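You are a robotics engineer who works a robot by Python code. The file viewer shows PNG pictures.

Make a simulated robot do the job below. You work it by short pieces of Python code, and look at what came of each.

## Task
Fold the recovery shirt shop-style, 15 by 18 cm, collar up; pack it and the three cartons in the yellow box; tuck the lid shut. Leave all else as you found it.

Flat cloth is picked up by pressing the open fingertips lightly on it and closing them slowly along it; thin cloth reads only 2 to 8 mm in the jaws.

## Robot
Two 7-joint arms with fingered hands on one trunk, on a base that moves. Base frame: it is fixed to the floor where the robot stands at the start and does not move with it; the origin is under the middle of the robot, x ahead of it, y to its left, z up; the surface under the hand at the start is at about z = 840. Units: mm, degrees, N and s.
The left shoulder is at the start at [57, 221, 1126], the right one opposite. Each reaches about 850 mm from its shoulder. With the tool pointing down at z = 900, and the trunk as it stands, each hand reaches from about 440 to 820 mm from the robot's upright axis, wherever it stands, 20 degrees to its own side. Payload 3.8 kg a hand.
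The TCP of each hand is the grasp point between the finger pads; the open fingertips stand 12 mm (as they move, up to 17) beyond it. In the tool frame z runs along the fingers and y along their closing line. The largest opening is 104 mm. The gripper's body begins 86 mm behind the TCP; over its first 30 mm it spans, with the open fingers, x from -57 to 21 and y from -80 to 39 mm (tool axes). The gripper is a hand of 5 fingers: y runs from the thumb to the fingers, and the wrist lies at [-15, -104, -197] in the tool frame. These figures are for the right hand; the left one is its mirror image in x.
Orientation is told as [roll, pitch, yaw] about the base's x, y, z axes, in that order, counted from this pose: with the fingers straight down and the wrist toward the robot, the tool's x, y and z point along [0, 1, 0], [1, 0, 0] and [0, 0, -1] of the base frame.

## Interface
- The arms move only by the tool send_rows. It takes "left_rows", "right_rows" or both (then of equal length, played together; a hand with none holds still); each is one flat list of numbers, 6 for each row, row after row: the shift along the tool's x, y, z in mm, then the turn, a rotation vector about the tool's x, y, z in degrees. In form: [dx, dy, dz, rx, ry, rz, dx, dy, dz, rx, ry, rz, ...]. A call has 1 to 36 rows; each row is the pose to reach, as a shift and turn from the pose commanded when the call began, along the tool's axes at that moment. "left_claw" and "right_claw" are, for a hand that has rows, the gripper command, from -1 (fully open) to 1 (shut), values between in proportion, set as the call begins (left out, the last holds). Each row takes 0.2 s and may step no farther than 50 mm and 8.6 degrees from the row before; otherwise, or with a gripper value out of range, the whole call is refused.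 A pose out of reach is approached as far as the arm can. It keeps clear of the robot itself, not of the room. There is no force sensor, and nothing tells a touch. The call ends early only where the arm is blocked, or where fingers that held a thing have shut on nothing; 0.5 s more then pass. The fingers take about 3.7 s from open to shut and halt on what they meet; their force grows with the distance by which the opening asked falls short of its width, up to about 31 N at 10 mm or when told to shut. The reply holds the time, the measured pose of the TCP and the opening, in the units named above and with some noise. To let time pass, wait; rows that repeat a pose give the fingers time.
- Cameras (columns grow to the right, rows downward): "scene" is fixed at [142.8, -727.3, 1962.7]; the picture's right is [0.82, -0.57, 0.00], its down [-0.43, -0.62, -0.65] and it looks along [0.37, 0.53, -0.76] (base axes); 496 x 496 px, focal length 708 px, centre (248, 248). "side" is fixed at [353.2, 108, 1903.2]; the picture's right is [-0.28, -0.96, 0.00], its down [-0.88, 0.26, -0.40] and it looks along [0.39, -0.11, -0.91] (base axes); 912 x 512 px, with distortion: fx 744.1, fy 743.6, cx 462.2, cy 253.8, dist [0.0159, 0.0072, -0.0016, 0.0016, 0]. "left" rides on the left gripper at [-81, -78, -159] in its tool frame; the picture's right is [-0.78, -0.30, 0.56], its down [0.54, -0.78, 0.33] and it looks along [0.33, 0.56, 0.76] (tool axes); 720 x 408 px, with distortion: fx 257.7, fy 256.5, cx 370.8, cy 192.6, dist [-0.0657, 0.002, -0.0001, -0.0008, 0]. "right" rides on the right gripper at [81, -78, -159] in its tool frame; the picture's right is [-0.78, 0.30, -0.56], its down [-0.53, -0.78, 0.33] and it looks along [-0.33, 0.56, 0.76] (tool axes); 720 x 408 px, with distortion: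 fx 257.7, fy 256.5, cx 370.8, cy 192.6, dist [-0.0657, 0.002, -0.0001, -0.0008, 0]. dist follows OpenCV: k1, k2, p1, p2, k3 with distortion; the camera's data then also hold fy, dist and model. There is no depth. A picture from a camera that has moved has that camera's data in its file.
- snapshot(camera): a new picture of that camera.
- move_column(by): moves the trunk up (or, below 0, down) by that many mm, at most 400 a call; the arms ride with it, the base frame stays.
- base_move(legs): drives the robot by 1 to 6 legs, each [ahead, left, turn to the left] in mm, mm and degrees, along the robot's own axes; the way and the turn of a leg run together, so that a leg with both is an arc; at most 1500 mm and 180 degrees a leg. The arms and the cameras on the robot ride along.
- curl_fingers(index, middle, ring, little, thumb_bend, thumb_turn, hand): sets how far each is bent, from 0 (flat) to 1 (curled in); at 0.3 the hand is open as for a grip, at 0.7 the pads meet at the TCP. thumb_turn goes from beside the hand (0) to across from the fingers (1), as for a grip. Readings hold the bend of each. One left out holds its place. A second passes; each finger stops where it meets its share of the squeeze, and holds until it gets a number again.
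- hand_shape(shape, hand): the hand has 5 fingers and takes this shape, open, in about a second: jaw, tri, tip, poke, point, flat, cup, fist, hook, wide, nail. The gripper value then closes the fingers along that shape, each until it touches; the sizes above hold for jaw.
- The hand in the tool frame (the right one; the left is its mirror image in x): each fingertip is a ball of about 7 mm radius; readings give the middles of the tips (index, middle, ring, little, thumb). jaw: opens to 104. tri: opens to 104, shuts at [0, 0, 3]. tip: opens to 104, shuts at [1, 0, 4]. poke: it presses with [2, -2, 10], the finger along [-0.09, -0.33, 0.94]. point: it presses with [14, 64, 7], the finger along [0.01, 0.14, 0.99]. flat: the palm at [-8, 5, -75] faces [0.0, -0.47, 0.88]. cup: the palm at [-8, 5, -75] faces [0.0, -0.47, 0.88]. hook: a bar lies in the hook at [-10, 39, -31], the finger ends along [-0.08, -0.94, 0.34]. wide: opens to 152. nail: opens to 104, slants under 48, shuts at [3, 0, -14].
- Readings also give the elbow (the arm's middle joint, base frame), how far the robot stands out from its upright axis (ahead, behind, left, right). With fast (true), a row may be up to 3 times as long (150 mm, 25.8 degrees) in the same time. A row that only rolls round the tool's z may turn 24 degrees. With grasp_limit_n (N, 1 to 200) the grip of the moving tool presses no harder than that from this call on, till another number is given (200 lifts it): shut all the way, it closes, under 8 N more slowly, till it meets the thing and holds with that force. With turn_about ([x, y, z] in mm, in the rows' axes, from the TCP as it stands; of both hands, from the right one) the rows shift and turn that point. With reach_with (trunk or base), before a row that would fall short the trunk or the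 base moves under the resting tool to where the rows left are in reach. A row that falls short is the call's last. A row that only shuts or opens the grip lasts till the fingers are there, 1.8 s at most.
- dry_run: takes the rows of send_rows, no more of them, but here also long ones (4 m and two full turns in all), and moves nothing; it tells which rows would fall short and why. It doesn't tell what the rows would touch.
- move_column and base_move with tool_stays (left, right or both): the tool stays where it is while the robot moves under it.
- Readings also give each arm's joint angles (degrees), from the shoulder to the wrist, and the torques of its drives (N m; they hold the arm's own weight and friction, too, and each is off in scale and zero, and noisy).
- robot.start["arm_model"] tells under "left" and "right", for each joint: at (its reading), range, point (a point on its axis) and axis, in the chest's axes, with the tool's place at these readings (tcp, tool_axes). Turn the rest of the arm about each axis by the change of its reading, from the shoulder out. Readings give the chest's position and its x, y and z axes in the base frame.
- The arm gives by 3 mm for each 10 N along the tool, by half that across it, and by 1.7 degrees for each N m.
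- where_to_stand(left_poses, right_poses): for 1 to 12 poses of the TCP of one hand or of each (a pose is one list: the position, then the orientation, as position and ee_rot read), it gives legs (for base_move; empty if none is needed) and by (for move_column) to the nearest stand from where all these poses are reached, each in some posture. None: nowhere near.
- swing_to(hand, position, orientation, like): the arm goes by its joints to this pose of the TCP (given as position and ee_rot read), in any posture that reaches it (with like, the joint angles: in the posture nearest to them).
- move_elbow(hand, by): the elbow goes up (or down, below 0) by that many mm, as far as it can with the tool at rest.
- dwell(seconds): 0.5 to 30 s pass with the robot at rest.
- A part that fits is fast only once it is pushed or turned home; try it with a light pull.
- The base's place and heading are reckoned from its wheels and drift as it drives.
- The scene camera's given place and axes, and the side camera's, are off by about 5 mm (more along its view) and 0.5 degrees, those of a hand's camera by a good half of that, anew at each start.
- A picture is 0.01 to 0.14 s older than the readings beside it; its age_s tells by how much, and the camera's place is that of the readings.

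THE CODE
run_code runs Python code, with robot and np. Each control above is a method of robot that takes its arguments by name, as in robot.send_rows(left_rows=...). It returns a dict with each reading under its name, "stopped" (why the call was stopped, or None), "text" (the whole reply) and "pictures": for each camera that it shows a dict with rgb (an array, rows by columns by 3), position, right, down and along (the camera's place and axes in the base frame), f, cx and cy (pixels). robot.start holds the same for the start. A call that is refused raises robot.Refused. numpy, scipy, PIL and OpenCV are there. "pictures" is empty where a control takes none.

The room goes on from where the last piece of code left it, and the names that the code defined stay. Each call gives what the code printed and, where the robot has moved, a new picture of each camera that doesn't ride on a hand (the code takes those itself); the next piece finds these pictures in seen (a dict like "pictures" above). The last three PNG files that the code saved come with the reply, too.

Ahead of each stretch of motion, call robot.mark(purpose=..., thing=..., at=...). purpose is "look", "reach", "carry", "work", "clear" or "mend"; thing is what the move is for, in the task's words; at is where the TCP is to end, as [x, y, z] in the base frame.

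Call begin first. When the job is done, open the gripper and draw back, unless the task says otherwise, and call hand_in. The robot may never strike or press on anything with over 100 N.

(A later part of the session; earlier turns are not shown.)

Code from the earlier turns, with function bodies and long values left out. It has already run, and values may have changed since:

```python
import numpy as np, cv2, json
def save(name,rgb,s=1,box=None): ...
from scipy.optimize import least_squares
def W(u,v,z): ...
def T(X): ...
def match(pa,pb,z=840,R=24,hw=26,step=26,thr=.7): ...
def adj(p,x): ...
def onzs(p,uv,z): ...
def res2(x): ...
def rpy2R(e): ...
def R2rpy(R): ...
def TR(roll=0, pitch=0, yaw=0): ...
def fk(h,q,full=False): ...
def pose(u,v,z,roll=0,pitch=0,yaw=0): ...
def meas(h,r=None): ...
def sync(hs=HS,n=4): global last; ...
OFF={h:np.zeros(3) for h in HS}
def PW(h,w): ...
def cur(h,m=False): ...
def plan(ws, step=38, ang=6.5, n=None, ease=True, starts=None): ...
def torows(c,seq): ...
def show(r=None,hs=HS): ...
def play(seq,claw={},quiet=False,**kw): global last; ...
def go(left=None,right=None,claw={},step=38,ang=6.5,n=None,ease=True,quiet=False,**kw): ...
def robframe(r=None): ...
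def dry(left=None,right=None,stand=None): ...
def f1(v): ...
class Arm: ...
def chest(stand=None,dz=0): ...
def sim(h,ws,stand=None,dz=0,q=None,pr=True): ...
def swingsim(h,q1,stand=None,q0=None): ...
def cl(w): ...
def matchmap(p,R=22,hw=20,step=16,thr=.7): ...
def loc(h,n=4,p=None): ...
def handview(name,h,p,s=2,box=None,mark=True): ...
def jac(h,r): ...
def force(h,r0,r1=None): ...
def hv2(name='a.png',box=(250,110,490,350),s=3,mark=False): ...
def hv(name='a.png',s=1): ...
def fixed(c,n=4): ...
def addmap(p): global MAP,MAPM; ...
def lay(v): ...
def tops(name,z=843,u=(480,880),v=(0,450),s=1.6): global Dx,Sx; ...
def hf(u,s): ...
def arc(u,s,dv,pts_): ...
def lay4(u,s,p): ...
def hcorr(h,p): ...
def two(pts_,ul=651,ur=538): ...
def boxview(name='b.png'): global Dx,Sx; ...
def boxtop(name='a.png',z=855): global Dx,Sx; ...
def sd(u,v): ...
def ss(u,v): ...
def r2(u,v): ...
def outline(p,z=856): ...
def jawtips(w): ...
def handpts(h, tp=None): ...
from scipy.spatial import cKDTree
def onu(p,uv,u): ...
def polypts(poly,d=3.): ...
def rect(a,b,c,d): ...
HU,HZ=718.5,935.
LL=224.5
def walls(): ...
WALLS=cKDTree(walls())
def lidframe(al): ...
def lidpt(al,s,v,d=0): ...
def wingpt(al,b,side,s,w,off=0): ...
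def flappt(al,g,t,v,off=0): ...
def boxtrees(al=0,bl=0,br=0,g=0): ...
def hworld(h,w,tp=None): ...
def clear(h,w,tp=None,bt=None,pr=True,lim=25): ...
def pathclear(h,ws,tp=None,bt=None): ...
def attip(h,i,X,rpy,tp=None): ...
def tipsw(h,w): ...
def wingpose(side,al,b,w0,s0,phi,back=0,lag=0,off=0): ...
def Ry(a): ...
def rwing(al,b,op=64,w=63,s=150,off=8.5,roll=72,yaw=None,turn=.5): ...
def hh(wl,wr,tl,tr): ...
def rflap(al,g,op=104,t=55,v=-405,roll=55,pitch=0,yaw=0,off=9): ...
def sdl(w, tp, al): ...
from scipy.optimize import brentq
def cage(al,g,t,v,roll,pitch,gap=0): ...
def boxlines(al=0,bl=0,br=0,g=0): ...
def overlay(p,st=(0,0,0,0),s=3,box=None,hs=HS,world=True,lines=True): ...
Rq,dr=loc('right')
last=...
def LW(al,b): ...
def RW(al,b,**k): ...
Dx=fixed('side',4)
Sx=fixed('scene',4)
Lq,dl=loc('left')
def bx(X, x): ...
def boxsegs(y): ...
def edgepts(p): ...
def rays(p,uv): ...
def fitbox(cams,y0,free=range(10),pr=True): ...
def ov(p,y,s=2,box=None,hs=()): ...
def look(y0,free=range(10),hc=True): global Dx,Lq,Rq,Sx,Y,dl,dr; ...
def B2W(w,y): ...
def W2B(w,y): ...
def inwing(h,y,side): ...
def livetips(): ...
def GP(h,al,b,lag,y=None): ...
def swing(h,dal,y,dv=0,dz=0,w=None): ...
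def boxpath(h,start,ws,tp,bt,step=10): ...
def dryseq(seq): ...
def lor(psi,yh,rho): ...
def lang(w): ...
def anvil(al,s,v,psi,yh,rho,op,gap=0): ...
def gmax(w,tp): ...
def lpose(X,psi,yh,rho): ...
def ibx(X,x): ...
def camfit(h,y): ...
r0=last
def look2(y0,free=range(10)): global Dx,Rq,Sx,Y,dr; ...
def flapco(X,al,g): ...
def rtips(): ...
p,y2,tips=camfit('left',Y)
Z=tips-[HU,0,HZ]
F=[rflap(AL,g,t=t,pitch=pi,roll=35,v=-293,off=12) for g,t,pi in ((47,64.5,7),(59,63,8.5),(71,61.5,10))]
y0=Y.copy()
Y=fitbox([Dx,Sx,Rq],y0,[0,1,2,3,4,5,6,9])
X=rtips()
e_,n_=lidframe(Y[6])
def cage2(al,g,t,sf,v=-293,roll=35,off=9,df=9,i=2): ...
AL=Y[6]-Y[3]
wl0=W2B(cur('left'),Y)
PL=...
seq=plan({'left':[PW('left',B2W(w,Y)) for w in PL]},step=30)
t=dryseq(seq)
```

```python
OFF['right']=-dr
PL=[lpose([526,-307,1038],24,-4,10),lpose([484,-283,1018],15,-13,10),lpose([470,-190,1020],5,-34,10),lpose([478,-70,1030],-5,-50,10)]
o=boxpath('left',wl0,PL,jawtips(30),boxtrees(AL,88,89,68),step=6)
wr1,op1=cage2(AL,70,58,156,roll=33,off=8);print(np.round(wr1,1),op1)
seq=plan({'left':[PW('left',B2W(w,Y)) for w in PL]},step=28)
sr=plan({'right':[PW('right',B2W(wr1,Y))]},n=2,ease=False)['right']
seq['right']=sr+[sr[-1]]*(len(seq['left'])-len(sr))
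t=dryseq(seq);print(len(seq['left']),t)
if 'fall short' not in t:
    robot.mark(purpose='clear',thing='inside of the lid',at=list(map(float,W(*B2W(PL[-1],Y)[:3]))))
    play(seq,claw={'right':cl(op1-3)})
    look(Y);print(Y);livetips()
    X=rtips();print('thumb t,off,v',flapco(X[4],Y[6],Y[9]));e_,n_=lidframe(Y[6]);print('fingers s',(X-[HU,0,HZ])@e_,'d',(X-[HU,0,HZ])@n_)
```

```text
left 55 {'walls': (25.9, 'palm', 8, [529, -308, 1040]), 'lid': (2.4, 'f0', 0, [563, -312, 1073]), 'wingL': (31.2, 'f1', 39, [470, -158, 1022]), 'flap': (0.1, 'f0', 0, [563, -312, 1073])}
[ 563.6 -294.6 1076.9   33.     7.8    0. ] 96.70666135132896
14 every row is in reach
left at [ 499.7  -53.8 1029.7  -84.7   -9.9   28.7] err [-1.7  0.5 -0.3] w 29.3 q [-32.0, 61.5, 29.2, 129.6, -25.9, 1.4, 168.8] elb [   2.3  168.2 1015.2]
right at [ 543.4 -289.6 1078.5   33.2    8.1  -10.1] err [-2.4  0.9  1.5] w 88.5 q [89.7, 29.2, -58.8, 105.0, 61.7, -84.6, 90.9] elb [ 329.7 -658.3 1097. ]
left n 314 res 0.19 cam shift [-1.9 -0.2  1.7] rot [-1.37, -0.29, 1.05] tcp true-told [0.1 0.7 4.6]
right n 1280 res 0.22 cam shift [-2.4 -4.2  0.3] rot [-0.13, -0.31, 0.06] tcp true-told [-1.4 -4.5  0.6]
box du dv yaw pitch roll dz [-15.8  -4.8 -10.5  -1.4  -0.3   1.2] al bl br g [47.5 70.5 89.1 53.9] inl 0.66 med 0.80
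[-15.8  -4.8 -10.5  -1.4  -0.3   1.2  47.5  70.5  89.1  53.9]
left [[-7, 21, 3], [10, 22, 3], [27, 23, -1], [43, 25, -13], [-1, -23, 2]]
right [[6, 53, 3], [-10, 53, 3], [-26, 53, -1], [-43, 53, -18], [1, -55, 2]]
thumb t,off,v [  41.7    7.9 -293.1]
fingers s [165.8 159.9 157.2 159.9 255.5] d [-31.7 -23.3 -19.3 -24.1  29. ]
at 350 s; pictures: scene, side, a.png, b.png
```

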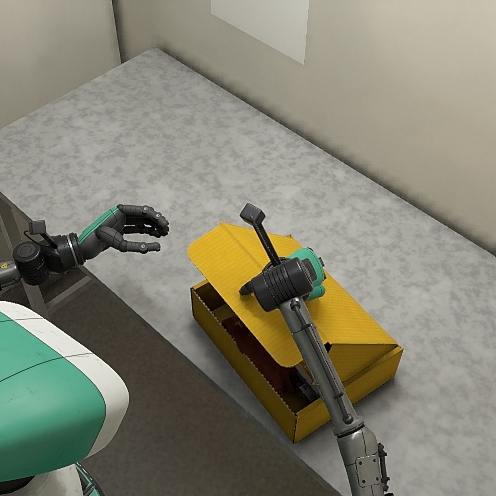

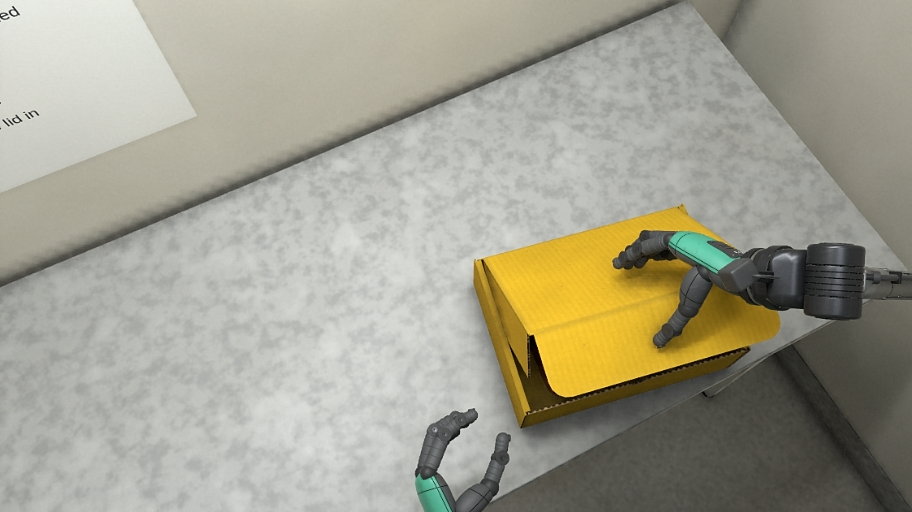

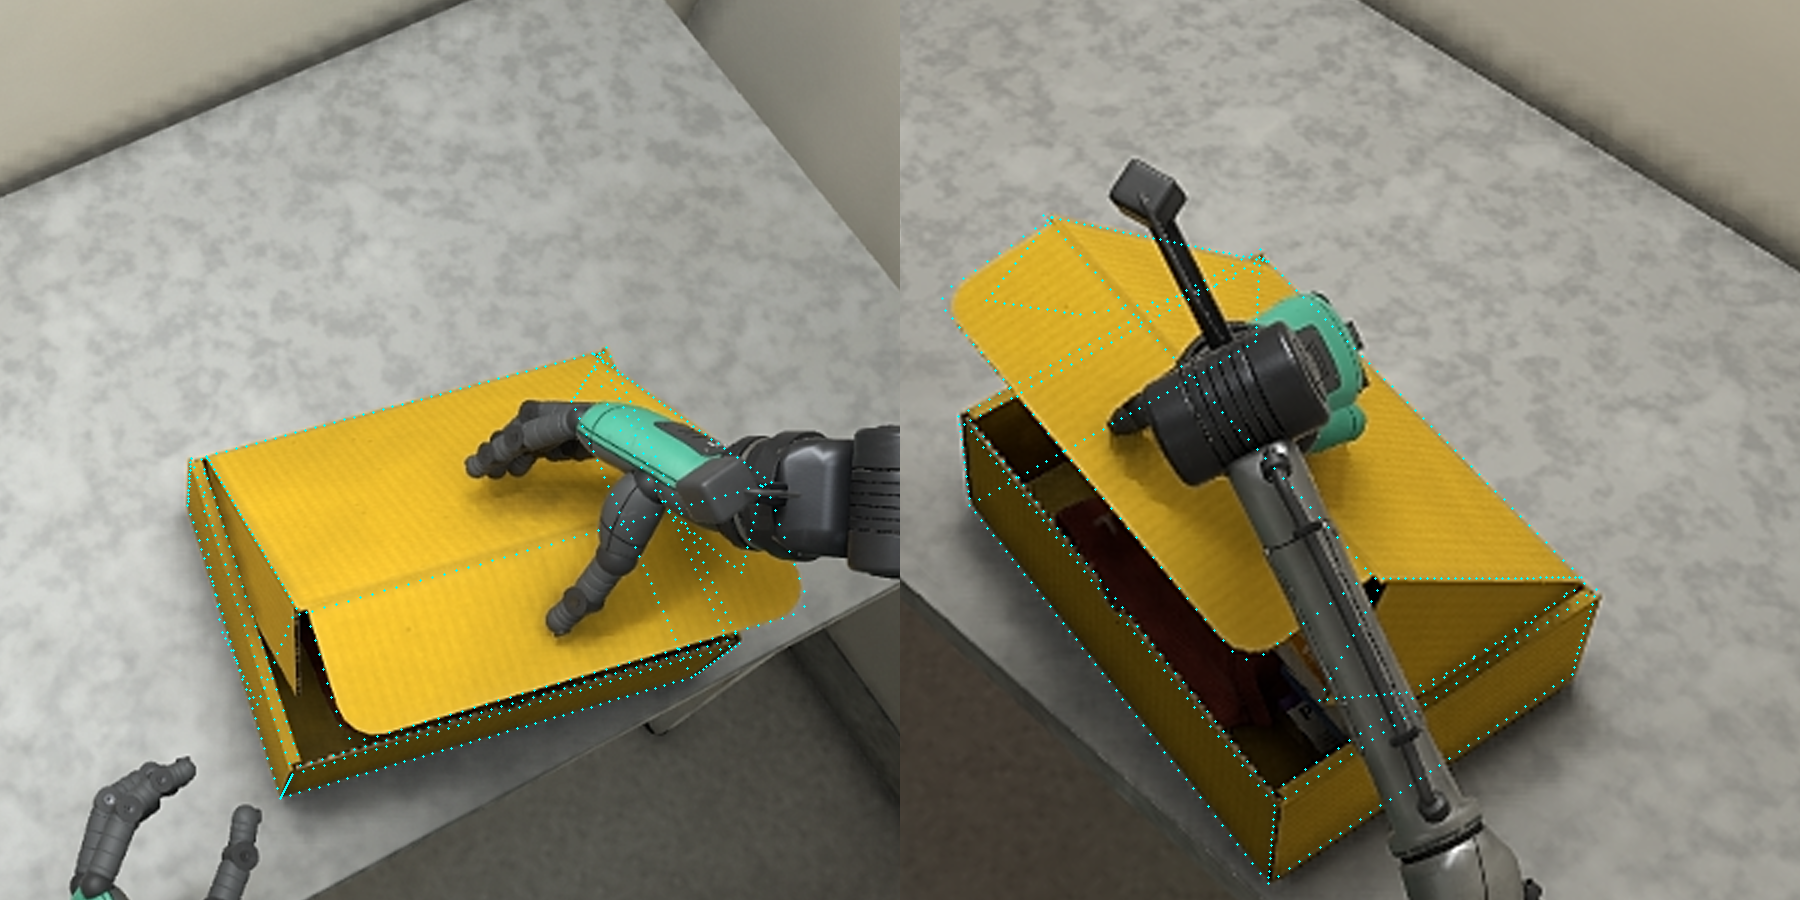

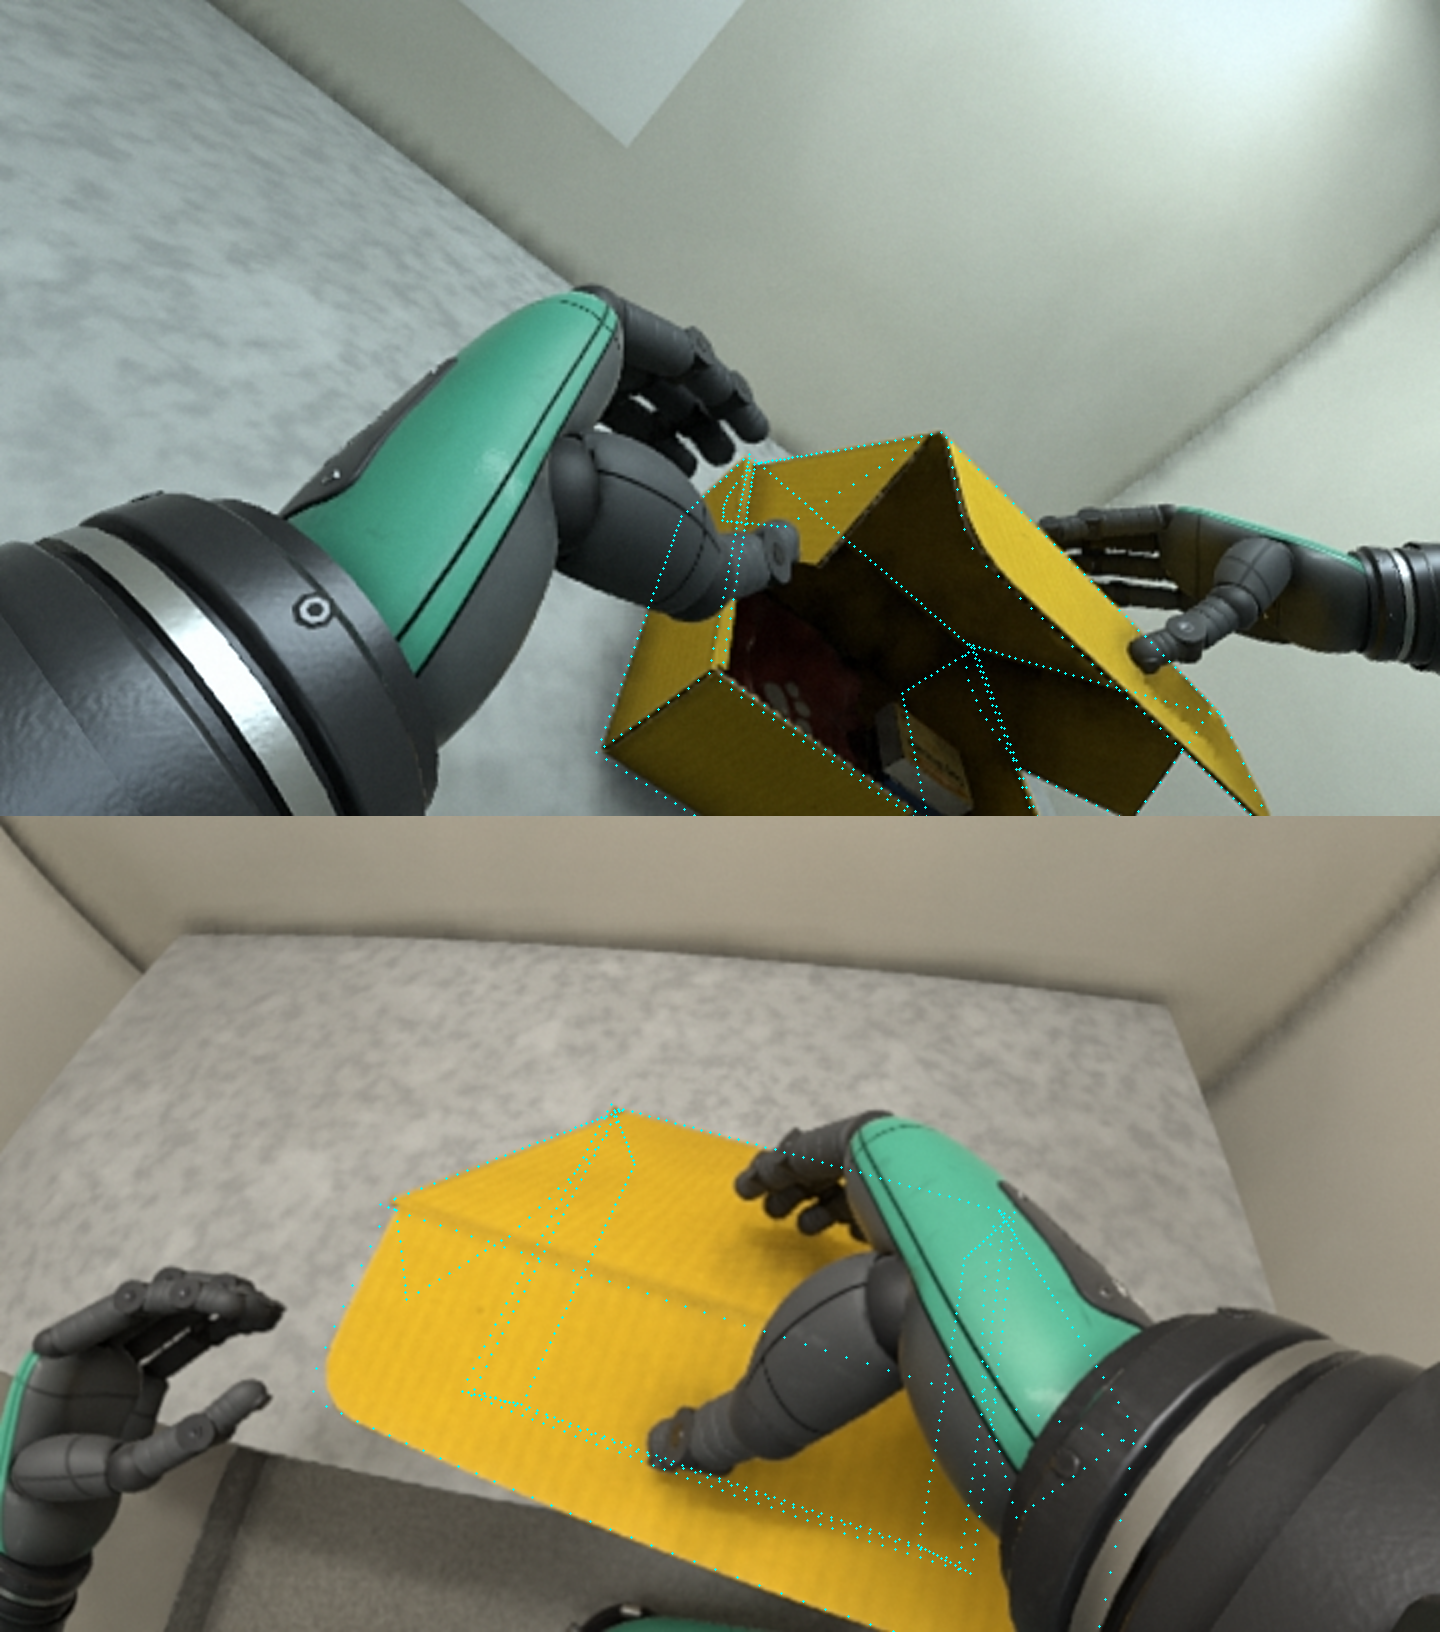

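```python
OFF['left']=-dl;OFF['right']=-dr
y0=Y.copy();y0[3:5]=0;y0[7]=88;y0[8]=89;y0[6]=49
Y=fitbox([Dx,Sx,Rq,Lq],y0,[0,1,2,5,6,9]);print(Y)
save('a.png',np.hstack([ov(Dx,Y,2,(380,30,830,480)),ov(Sx,Y,3,(170,150,470,450))]))
save('b.png',np.vstack([ov(Lq,Y,2),ov(Rq,Y,2)]))
AL=Y[6];G=Y[9];bt=boxtrees(AL,88,89,G)
def anchor(roll,yaw,op,X=(504,-170,921),pitch=0):
    R=rpy2R([roll,pitch,yaw]);return list(np.array(X)-R@(jawtips(op)[4]*[-1,1,1]))+[roll,pitch,yaw]
for roll,yaw,op in ((-40,25,90),(-45,25,90),(-45,30,80),(-45,35,70),(-50,30,90),(-40,30,70)):
    w=anchor(roll,yaw,op);Xh,rh,Nh=hworld('left',w,jawtips(op));d=WALLS.query(Xh)[0]-rh
    tips=(jawtips(op)*[-1,1,1])@rpy2R(w[3:]).T+w[:3]
    print(roll,yaw,op,np.round(w[:3]),{k:round(d[Nh==k].min(),1) for k in ('thumb','f0','f1','palm')},'index',np.round(tips[0]),{k:v for k,v in clear('left',w,jawtips(op),bt,False).items() if k in('wingL','flap','lid')},clear('left',w,jawtips(op),boxtrees(AL,88,89,100),False)['flap'])
wl0=W2B(cur('left'),Y);print(np.round(wl0))
```

```text
box du dv yaw pitch roll dz [-17.7  -4.3 -10.6   0.    0.    2.7] al bl br g [48.7 88.  89.  51.6] inl 0.66 med 0.88
[-17.7  -4.3 -10.6   0.    0.    2.7  48.7  88.   89.   51.6]
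-40 25 90 [ 551. -146.  923.] {'thumb': np.float64(-3.6), 'f0': np.float64(-2.1), 'f1': np.float64(9.5), 'palm': np.float64(50.5)} index [ 601. -130.  924.] {'lid': (66.6, 'f0'), 'wingL': (7.7, 'f0'), 'flap': (15.1, 'cam')} (36.4, 'thumb')
-45 25 90 [ 551. -146.  923.] {'thumb': np.float64(-5.3), 'f0': np.float64(-1.8), 'f1': np.float64(8.9), 'palm': np.float64(50.7)} index [ 601. -130.  925.] {'lid': (70.3, 'f0'), 'wingL': (7.7, 'f0'), 'flap': (22.7, 'cam')} (44.3, 'thumb')
-45 30 80 [ 544. -144.  923.] {'thumb': np.float64(-5.8), 'f0': np.float64(1.5), 'f1': np.float64(11.7), 'palm': np.float64(51.6)} index [ 589. -127.  925.] {'lid': (78.6, 'f0'), 'wingL': (12.3, 'f0'), 'flap': (24.3, 'cam')} (45.7, 'thumb')
-45 35 70 [ 538. -144.  923.] {'thumb': np.float64(-7.4), 'f0': np.float64(3.0), 'f1': np.float64(12.7), 'palm': np.float64(51.3)} index [ 576. -125.  925.] {'lid': (86.4, 'f0'), 'wingL': (16.7, 'f0'), 'flap': (26.9, 'cam')} (47.6, 'thumb')
-50 30 90 [ 549. -142.  923.] {'thumb': np.float64(-7.2), 'f0': np.float64(6.8), 'f1': np.float64(16.0), 'palm': np.float64(53.7)} index [ 597. -121.  925.] {'lid': (80.6, 'f0'), 'wingL': (15.6, 'f0'), 'flap': (32.6, 'cam')} (52.8, 'thumb')
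-40 30 70 [ 540. -147.  923.] {'thumb': np.float64(-5.9), 'f0': np.float64(-3.8), 'f1': np.float64(7.3), 'palm': np.float64(49.6)} index [ 580. -132.  924.] {'lid': (76.5, 'f0'), 'wingL': (10.8, 'f0'), 'flap': (19.6, 'cam')} (38.6, 'thumb')
[ 477.  -72. 1031.  -85.  -10.   39.]
at 350 s; pictures: a.png, b.png
```

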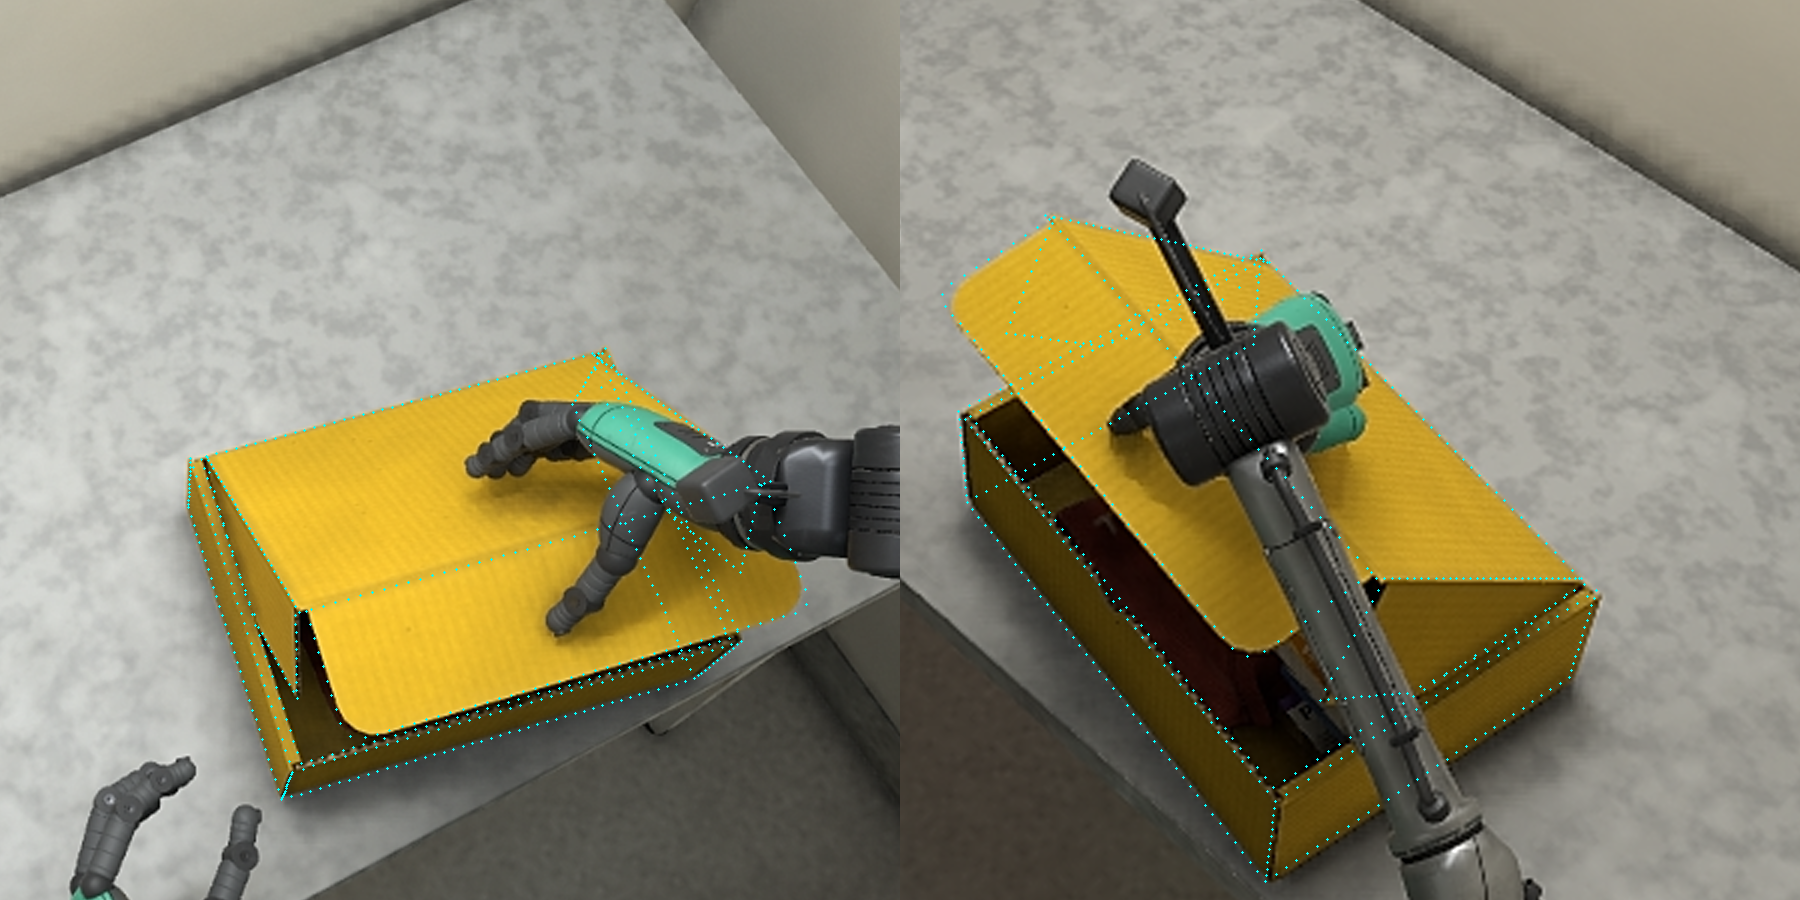

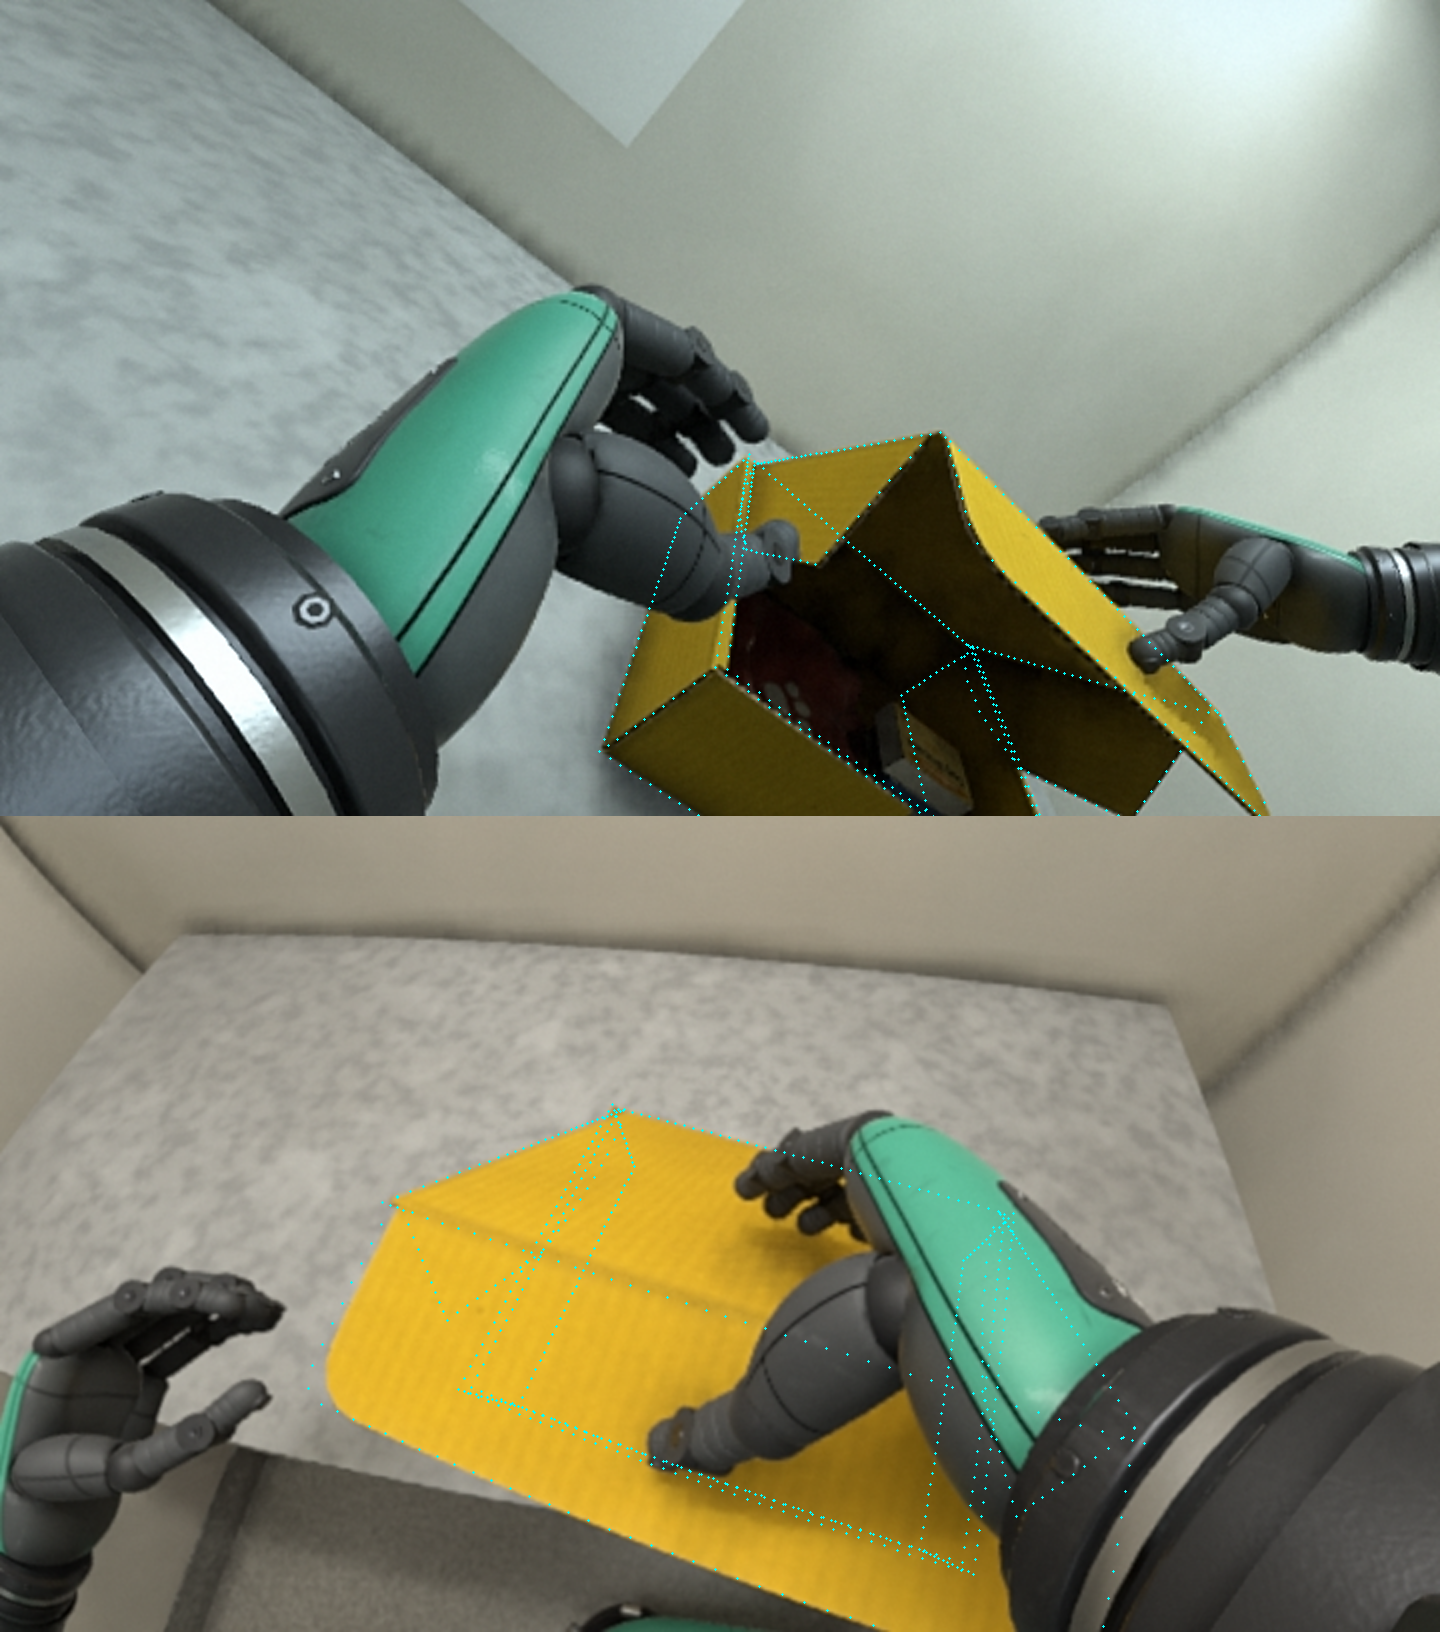

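```python
WP=WALLS.data;FW=cKDTree(WP[WP[:,0]<495]);LW=cKDTree(WP[(WP[:,1]>-143)&(WP[:,0]>495)])
def anch_eval(w,op):
    Xh,rh,Nh=hworld('left',w,jawtips(op));f=FW.query(Xh)[0]-rh;l=LW.query(Xh)[0]-rh
    return f[Nh=='thumb'].min(),l[Nh=='thumb'].min(),l[Nh=='f0'].min()
def solve_anchor(roll,pitch,op,z=919):
    def f(x):
        w=anchor(roll,x[2],op,(x[0],x[1],z),pitch);a=anch_eval(w,op);return [a[0]-3,a[1]-4,a[2]-4]
    x=least_squares(f,[515,-174,34],diff_step=1e-2).x;return anchor(roll,x[2],op,(x[0],x[1],z),pitch),x
for roll,pitch,op in ((-45,0,80),(-45,10,80),(-40,10,80),(-50,10,80),(-45,10,65),(-45,20,80)):
    w,x=solve_anchor(roll,pitch,op)
    print(roll,pitch,op,np.round(w),np.round(x),np.round(anch_eval(w,op),1),{k:v for k,v in clear('left',w,jawtips(op),bt,False).items() if k in('wingL','flap')},clear('left',w,jawtips(op),boxtrees(AL,88,89,100),False)['flap'])
    sim('left',[B2W(w,Y)])
print('right now',np.round(W2B(cur('right'),Y)))
for g,t,off,pi,ro in ((52,88,-2,-2,25),(75,85,4.5,-4,22),(95,74,9,-6,20),(112,60,9,-8,18)):
    for op in (94,):
        w=rflap(AL,g,op,t,-285,ro,pi,0,off);b_=boxtrees(AL,88,89,g);c=clear('right',w,jawtips(op),b_,False)
        Xh,rh,Nh=hworld('right',w,jawtips(op));m=Nh=='palm'
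        print(g,np.round(w),c['flap'],c['lid'],'palm',round(min((b_[k].query(Xh[m])[0]-rh[m]).min() for k in ('lid','flap'))));sim('right',[B2W(w,Y)])
```

```text
-45 0 80 [ 560. -145.  921.  -45.    0.   34.] [ 521. -174.   34.] [3. 4. 4.] {'wingL': (13.4, 'f0'), 'flap': (9.4, 'cam')} (37.5, 'thumb')
[ 570 -144  921  -45    0   24] e0 m18(j1) [-48 116  38 120  27 -28 139] elb [ 200  158 1187] wr [ 414  -49 1045]
-45 10 80 [ 555. -146.  913.  -45.   10.   36.] [ 518. -176.   36.] [3. 4. 4.] {'wingL': (19.2, 'thumb'), 'flap': (11.2, 'cam')} (40.7, 'thumb')
[ 565 -144  913  -45   10   26] e0 m22(j1) [-44 119  35 118  47 -24 131] elb [ 207  151 1201] wr [ 427  -44 1053]
-40 10 80 [ 552. -144.  913.  -40.   10.   33.] [ 514. -171.   33.] [3. 4. 4.] {'wingL': (16.6, 'thumb'), 'flap': (9.3, 'cam')} (37.6, 'thumb')
[ 563 -141  913  -40   10   22] e0 m24(j2) [-40 123  31 116  61 -23 116] elb [ 213  141 1220] wr [ 438  -43 1066]
-50 10 80 [ 559. -149.  913.  -50.   10.   40.] [ 524. -181.   40.] [3. 4. 4.] {'wingL': (20.8, 'thumb'), 'flap': (12.6, 'cam')} (43.3, 'thumb')
[ 569 -147  913  -50   10   29] e0 m16(j1) [-50 116  39 119  34 -27 144] elb [ 204  157 1182] wr [ 418  -48 1040]
-45 10 65 [ 551. -145.  914.  -45.   10.   41.] [ 522. -172.   41.] [3. 4. 4.] {'wingL': (21.0, 'thumb'), 'flap': (11.7, 'cam')} (40.2, 'thumb')
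[ 561 -141  914  -45   10   30] e0 m21(j1) [-45 118  36 120  43 -30 137] elb [ 203  154 1197] wr [ 416  -52 1055]
-45 20 80 [ 550. -148.  905.  -45.   20.   41.] [ 517. -179.   41.] [3. 4. 4.] {'wingL': (20.9, 'thumb'), 'flap': (17.0, 'cam')} (36.4, 'cam')
[ 560 -145  905  -45   20   30] e0 m24(j2) [-42 123  31 115  66 -23 125] elb [ 215  141 1216] wr [ 438  -42 1057]
right now [ 563. -294. 1077.   33.    8.    0.]
52 [ 519. -286. 1070.   25.   -2.    0.] (1.7, 'thumb') (-7.3, 'f1') palm 27
[ 503 -275 1070   25   -2  -11] e0 m29(j6) [102  30 -74 115  58 -86 101] elb [ 330 -658 1148] wr [ 379 -345 1238]
75 [ 531. -286. 1047.   22.   -4.    0.] (0.2, 'thumb') (-7.5, 'f1') palm 6
[ 516 -277 1047   22   -4  -11] e0 m28(j6) [ 99  28 -75 113  53 -87  99] elb [ 333 -652 1134] wr [ 387 -337 1215]
95 [ 553. -286. 1038.   20.   -6.    0.] (0.1, 'thumb') (-6.1, 'f2') palm 5
[ 537 -281 1038   20   -6  -11] e0 m28(j6) [ 97  27 -74 110  49 -87  95] elb [ 336 -646 1123] wr [ 403 -334 1205]
112 [ 575. -286. 1040.   18.   -8.    0.] (0.0, 'thumb') (12.4, 'f2') palm 17
[ 560 -285 1040   18   -8  -11] e0 m28(j6) [ 96  25 -74 106  47 -87  91] elb [ 339 -638 1121] wr [ 420 -331 1206]
at 350 s; pictures: none, as the robot has not moved
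```

```python
OPL=104
for roll,pitch in ((-45,10),(-50,12),(-55,15)):
    w,x=solve_anchor(roll,pitch,OPL)
    print(roll,pitch,np.round(w),np.round(x),np.round(anch_eval(w,OPL),1),{k:v for k,v in clear('left',w,jawtips(OPL),bt,False).items() if k in('wingL','flap')},[clear('left',w,jawtips(OPL),boxtrees(AL,88,89,g),False)['flap'] for g in (65,80,100)])
OPR=94
def rfold(al,g,t,off,roll,gap,v=-285,op=None):
    op=op or OPR
    pi=brentq(lambda p:sdl(rflap(al,g,op,t,v,roll,p,0,off),jawtips(op),al)[0]-gap,-45+(48-al)*.6,25+(48-al))
    return rflap(al,g,op,t,v,roll,pi,0,off)
for g,t,off,ro,gap in ((52,88,-2,25,3),(64,87,1,24,3),(75,85,4.5,22,3),(85,80,7.5,21,3),(95,73,9,20,3),(112,59,9,18,1)):
    w=rfold(AL,g,t,off,ro,gap);b_=boxtrees(AL,88,89,g);c=clear('right',w,jawtips(OPR),b_,False)
    Xh,rh,Nh=hworld('right',w,jawtips(OPR));m=Nh=='palm'
    print(g,np.round(w),c['flap'],sdl(w,jawtips(OPR),AL),'palm',round(min((b_[k].query(Xh[m])[0]-rh[m]).min() for k in ('lid','flap'))))
X=rtips();print('thumb t,off,v',flapco(X[4],Y[6],Y[9]))
```

```text
-45 10 [ 562. -149.  911.  -45.   10.   31.] [ 512. -181.   31.] [3. 4. 4.] {'wingL': (16.9, 'thumb'), 'flap': (10.1, 'cam')} [(19.3, 'cam'), (29.3, 'cam'), (39.1, 'cam')]
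-50 12 [ 565. -153.  908.  -50.   12.   36.] [ 519. -190.   36.] [3. 4. 4.] {'wingL': (18.2, 'thumb'), 'flap': (10.8, 'cam')} [(18.6, 'cam'), (29.1, 'cam'), (40.5, 'cam')]
-55 15 [ 567. -139.  905.  -55.   15.   19.] [ 512. -160.   19.] [ 6.3 -6.1  2. ] {'wingL': (29.2, 'f0'), 'flap': (58.9, 'cam')} [(60.1, 'cam'), (62.7, 'cam'), (66.7, 'cam')]
Traceback (most recent call last):
  File "code147", line 11, in <module>
    w=rfold(AL,g,t,off,ro,gap);b_=boxtrees(AL,88,89,g);c=clear('right',w,jawtips(OPR),b_,False)
  File "code147", line 8, in rfold
    pi=brentq(lambda p:sdl(rflap(al,g,op,t,v,roll,p,0,off),jawtips(op),al)[0]-gap,-45+(48-al)*.6,25+(48-al))
  File "code147", line 8, in <lambda>
    pi=brentq(lambda p:sdl(rflap(al,g,op,t,v,roll,p,0,off),jawtips(op),al)[0]-gap,-45+(48-al)*.6,25+(48-al))
                       ~~~^^^^^^^^^^^^^^^^^^^^^^^^^^^^^^^^^^^^^^^^^^^^^^^^
  File "code103", line 7, in sdl
    m=(s>0)&(s<LL+2)&(X[:,1]>VR-3)&(N_!='thumb');i=np.where(m)[0][d[m].argmin()];return d[i],str(N_[i]),s[i].round()
                                                                  ~~~~~~~~~~~^^
ValueError: attempt to get argmin of an empty sequence
at 350 s; pictures: none, as the robot has not moved
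```

```python
for roll in (-30,-38,-46):
  for pitch in (-14,-5,5,15):
    def f(x):
        w=anchor(roll,x[2],OPL,(x[0],x[1],921),pitch);a=anch_eval(w,OPL);return [a[0]-3,a[1]-4,a[2]-4]
    x=least_squares(f,[515,-176,30],diff_step=5e-3).x;w=anchor(roll,x[2],OPL,(x[0],x[1],921),pitch)
    tips=(jawtips(OPL)*[-1,1,1])@rpy2R(w[3:]).T+w[:3]
    print(roll,pitch,np.round(w),np.round(x),np.round(anch_eval(w,OPL),1),'idx',np.round(tips[0]),{k:v for k,v in clear('left',w,jawtips(OPL),bt,False).items() if k in('wingL','flap')})
def rfold(al,g,t,off,roll,gap,v=-285,op=None):
    op=op or OPR
    pi=brentq(lambda p:sdl(rflap(al,g,op,t,v,roll,p,0,off),jawtips(op),al)[0]-gap,-18+(48-al),15+(48-al))
    return rflap(al,g,op,t,v,roll,pi,0,off)
for g,t,off,ro,gap in ((52,88,-2,25,3),(64,87,1,24,3),(75,85,4.5,22,3),(85,80,7.5,21,3),(95,73,9,20,3),(112,59,9,18,1)):
    w=rfold(AL,g,t,off,ro,gap);b_=boxtrees(AL,88,89,g);c=clear('right',w,jawtips(OPR),b_,False)
    Xh,rh,Nh=hworld('right',w,jawtips(OPR));m=Nh=='palm'
    print(g,np.round(w),c['flap'],sdl(w,jawtips(OPR),AL),'palm',round(min((b_[k].query(Xh[m])[0]-rh[m]).min() for k in ('lid','flap'))))
X=rtips();print('thumb t,off,v',flapco(X[4],Y[6],Y[9]))
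```

```text
-30 -14 [ 567. -149.  938.  -30.  -14.   14.] [ 511. -164.   14.] [3.  3.8 9.6] idx [ 624. -142.  952.] {'wingL': (-5.8, 'f0'), 'flap': (14.8, 'cam')}
-30 -5 [ 564. -140.  929.  -30.   -5.   22.] [ 509. -164.   22.] [3. 4. 4.] idx [ 621. -124.  934.] {'wingL': (6.5, 'thumb'), 'flap': (9.8, 'cam')}
-30 5 [ 562. -141.  918.  -30.    5.   23.] [ 507. -166.   23.] [3. 4. 4.] idx [ 619. -124.  913.] {'wingL': (5.5, 'thumb'), 'flap': (8.4, 'cam')}
-30 15 [ 557. -142.  908.  -30.   15.   25.] [ 505. -168.   25.] [3. 4. 4.] idx [ 612. -124.  892.] {'wingL': (7.0, 'thumb'), 'flap': (2.1, 'cam')}
-38 -14 [ 568. -151.  938.  -38.  -14.   16.] [ 513. -168.   16.] [ 3.   3.9 10.4] idx [ 625. -142.  953.] {'wingL': (-6.0, 'f0'), 'flap': (20.7, 'cam')}
-38 -5 [ 565. -142.  929.  -38.   -5.   24.] [ 512. -168.   24.] [3. 4. 4.] idx [ 622. -124.  935.] {'wingL': (11.2, 'f0'), 'flap': (10.8, 'cam')}
-38 5 [ 562. -143.  918.  -38.    5.   25.] [ 509. -169.   25.] [3. 4. 4.] idx [ 619. -124.  914.] {'wingL': (13.1, 'thumb'), 'flap': (9.5, 'cam')}
-38 15 [ 558. -144.  908.  -38.   15.   27.] [ 507. -173.   27.] [3. 4. 4.] idx [ 612. -124.  893.] {'wingL': (14.1, 'thumb'), 'flap': (10.3, 'cam')}
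-46 -14 [ 569. -155.  937.  -46.  -14.   19.] [ 515. -176.   19.] [ 3.  4. 11.] idx [ 625. -142.  954.] {'wingL': (-6.0, 'f0'), 'flap': (26.8, 'cam')}
-46 -5 [ 566. -145.  928.  -46.   -5.   27.] [ 515. -174.   27.] [3. 4. 4.] idx [ 622. -124.  935.] {'wingL': (11.3, 'f0'), 'flap': (16.4, 'cam')}
-46 5 [ 564. -147.  918.  -46.    5.   29.] [ 512. -177.   29.] [3. 4. 4.] idx [ 619. -124.  914.] {'wingL': (15.7, 'f0'), 'flap': (14.6, 'cam')}
-46 15 [ 559. -149.  908.  -46.   15.   32.] [ 511. -182.   32.] [3. 4. 4.] idx [ 612. -124.  894.] {'wingL': (18.9, 'thumb'), 'flap': (16.7, 'cam')}
52 [ 517. -286. 1078.   25.  -11.    0.] (2.2, 'thumb') (np.float64(2.9999999999998064), 'f2', np.float64(203.0)) palm 39
64 [ 521. -286. 1069.   24.  -17.   -0.] (1.1, 'thumb') (np.float64(3.0000000000000107), 'f2', np.float64(199.0)) palm 35
Traceback (most recent call last):
  File "code148", line 13, in <module>
    w=rfold(AL,g,t,off,ro,gap);b_=boxtrees(AL,88,89,g);c=clear('right',w,jawtips(OPR),b_,False)
  File "code148", line 10, in rfold
    pi=brentq(lambda p:sdl(rflap(al,g,op,t,v,roll,p,0,off),jawtips(op),al)[0]-gap,-18+(48-al),15+(48-al))
ValueError: f(a) and f(b) must have different signs
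at 350 s; pictures: none, as the robot has not moved
```

```python
def f(x):
    w=anchor(-46,x[2],OPL,(x[0],x[1],921),6);a=anch_eval(w,OPL);return [a[0]-3,a[1]-5,a[2]-5]
x=least_squares(f,[513,-178,30],diff_step=5e-3).x;AN=anchor(-46,x[2],OPL,(x[0],x[1],921),6);print(np.round(AN,1),np.round(x))
AN=np.array(AN)
PL=[[530,-85,990,-62,-1,34],list(AN+[2,24,36,-3,0,0]),list(AN)]
o=boxpath('left',wl0,PL,lambda i,n:jawtips(min(104,30+i*80/n*1.1)),bt,step=5)
OPR=104
def edgepose(al,g,a,roll,pitch,v=-285,gap=0,op=None):
    X=flappt(al,g,np.array(77.),np.array(float(v)),0)+(8.5+gap)*np.array([-np.cos(np.radians(a)),0,np.sin(np.radians(a))])
    R=Ry(pitch)@rpy2R([roll,0,0]);return list(X-R@jawtips(op or OPR)[4])+list(R2rpy(R))
def rinfo(w,al,g,op):
    b_=boxtrees(al,88,89,g);Xh,rh,Nh=hworld('right',w,jawtips(op));m=Nh=='palm';th=np.array(w[:3])+rpy2R(w[3:])@jawtips(op)[4]
    print(round(g),np.round(w),'thumb',np.round(flapco(th,al,g)),clear('right',w,jawtips(op),b_,False)['flap'],'lid',[round(float(sdl(w,jawtips(op),al)[0]),1),sdl(w,jawtips(op),al)[1],int(sdl(w,jawtips(op),al)[2])],'palm',round(min((b_[k].query(Xh[m])[0]-rh[m]).min() for k in ('lid','flap'))))
for g,a,pi in ((52,42,-2),(65,40,-6),(78,38,-8),(90,36,-9)):
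    rinfo(edgepose(AL,g,a,24,pi),AL,g,OPR)
for g,t,pi in ((100,72,-7),(112,60,-2)):
    rinfo(rflap(AL,g,OPR,t,-285,20,pi,0,9),AL,g,OPR)
X=rtips();print('thumb t,off,v',flapco(X[4],Y[6],Y[9]),'dz',Y[5]);print(np.round(W2B(cur('right'),Y)))
```

```text
[ 562.9 -147.4  916.8  -46.     6.    30.7] [ 513. -180.   31.]
left 36 {'walls': (3.0, 'thumb', 35, [563, -147, 917]), 'wingL': (12.5, 'thumb', 27, [565, -126, 950]), 'flap': (12.9, 'cam', 35, [563, -147, 917])}
52 [ 528. -286. 1080.   24.   -2.    0.] thumb [  82.    7. -285.] (-0.5, 'thumb') lid [7.2, 'f2', 187] palm 36
65 [ 532. -286. 1067.   24.   -6.    0.] thumb [  81.    8. -285.] (-0.5, 'thumb') lid [4.1, 'f2', 178] palm 24
78 [ 540. -286. 1054.   24.   -8.    0.] thumb [  79.    8. -285.] (-0.5, 'thumb') lid [1.3, 'f2', 164] palm 11
90 [ 551. -286. 1043.   24.   -9.   -0.] thumb [  78.    8. -285.] (-0.5, 'thumb') lid [0.8, 'f2', 150] palm 4
100 [ 564. -286. 1037.   20.   -7.    0.] thumb [  72.    9. -285.] (-0.0, 'thumb') lid [4.4, 'f2', 136] palm 8
112 [ 581. -286. 1035.   20.   -2.    0.] thumb [  60.    9. -285.] (0.0, 'thumb') lid [10.1, 'f2', 118] palm 17
thumb t,off,v [  42.9    6.7 -293. ] dz 2.7329877730629315
[ 563. -294. 1077.   33.    8.    0.]
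at 350 s; pictures: none, as the robot has not moved
```

```python
E0=edgepose(AL,G,42,24,-2,gap=2)
PR=[rflap(AL,G,OPR,60,-290,30,4,0,17),rflap(AL,G,OPR,82,-286,26,0,0,17),E0]
print(np.round(PR))
seq=plan({'left':[PW('left',B2W(w,Y)) for w in PL]},n=13)
seq['right']=plan({'right':[PW('right',B2W(w,Y)) for w in PR]},n=len(seq['left']))['right']
t=dryseq(seq);print(len(seq['left']),len(seq['right']),t)
if 'fall short' not in t:
    robot.mark(purpose='reach',thing='front left corner of the yellow box and edge of the tuck flap',at=list(map(float,W(*B2W(list(AN),Y)[:3]))))
    play(seq,claw={'left':-1,'right':-1})
    look(Y,[0,1,2,5,6,9]);print(Y);livetips()
    X=rtips();print('thumb t,off,v',flapco(X[4],Y[6],Y[9]))
```

```text
[[ 548. -292. 1088.   30.    4.    0.]
 [ 526. -287. 1088.   26.    0.    0.]
 [ 526. -286. 1081.   24.   -2.    0.]]
13 13 every row is in reach
left at [ 571.7 -146.8  917.2  -45.9    6.    20.1] err [-0.9 -0.4  0.3] w 98.2 q [-52.2, 114.9, 44.0, 115.7, 49.3, -22.3, 117.7] elb [ 201.2  160.2 1175.1]
right at [ 510.  -276.1 1082.5   23.8   -2.   -10.8] err [-0.9  0.1  1.2] w 90.2 q [95.6, 25.6, -64.7, 112.1, 54.3, -93.3, 95.0] elb [ 337.9 -640.6 1121. ]
left n 592 res 0.15 cam shift [-2.5  4.3 -1.9] rot [-0.18, 0.4, 1.23] tcp true-told [-3.1  5.4 -2.4]
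right n 1067 res 0.21 cam shift [-2.  -4.2  2.1] rot [-0.1, -0.2, 0.11] tcp true-told [-1.4 -4.3  2.5]
box du dv yaw pitch roll dz [-16.3  -4.9 -10.2   0.    0.    0.3] al bl br g [50.5 88.  89.  49.4] inl 0.69 med 0.79
[-16.3  -4.9 -10.2   0.    0.    0.3  50.5  88.   89.   49.4]
left [[-6, 58, 2], [11, 60, 3], [28, 59, 0], [42, 56, -20], [0, -59, 1]]
right [[6, 57, 3], [-11, 58, 4], [-27, 59, 0], [-43, 56, -19], [1, -57, 0]]
thumb t,off,v [  75.6   17.  -283.7]
at 366 s; pictures: scene, side, a.png, b.png
```

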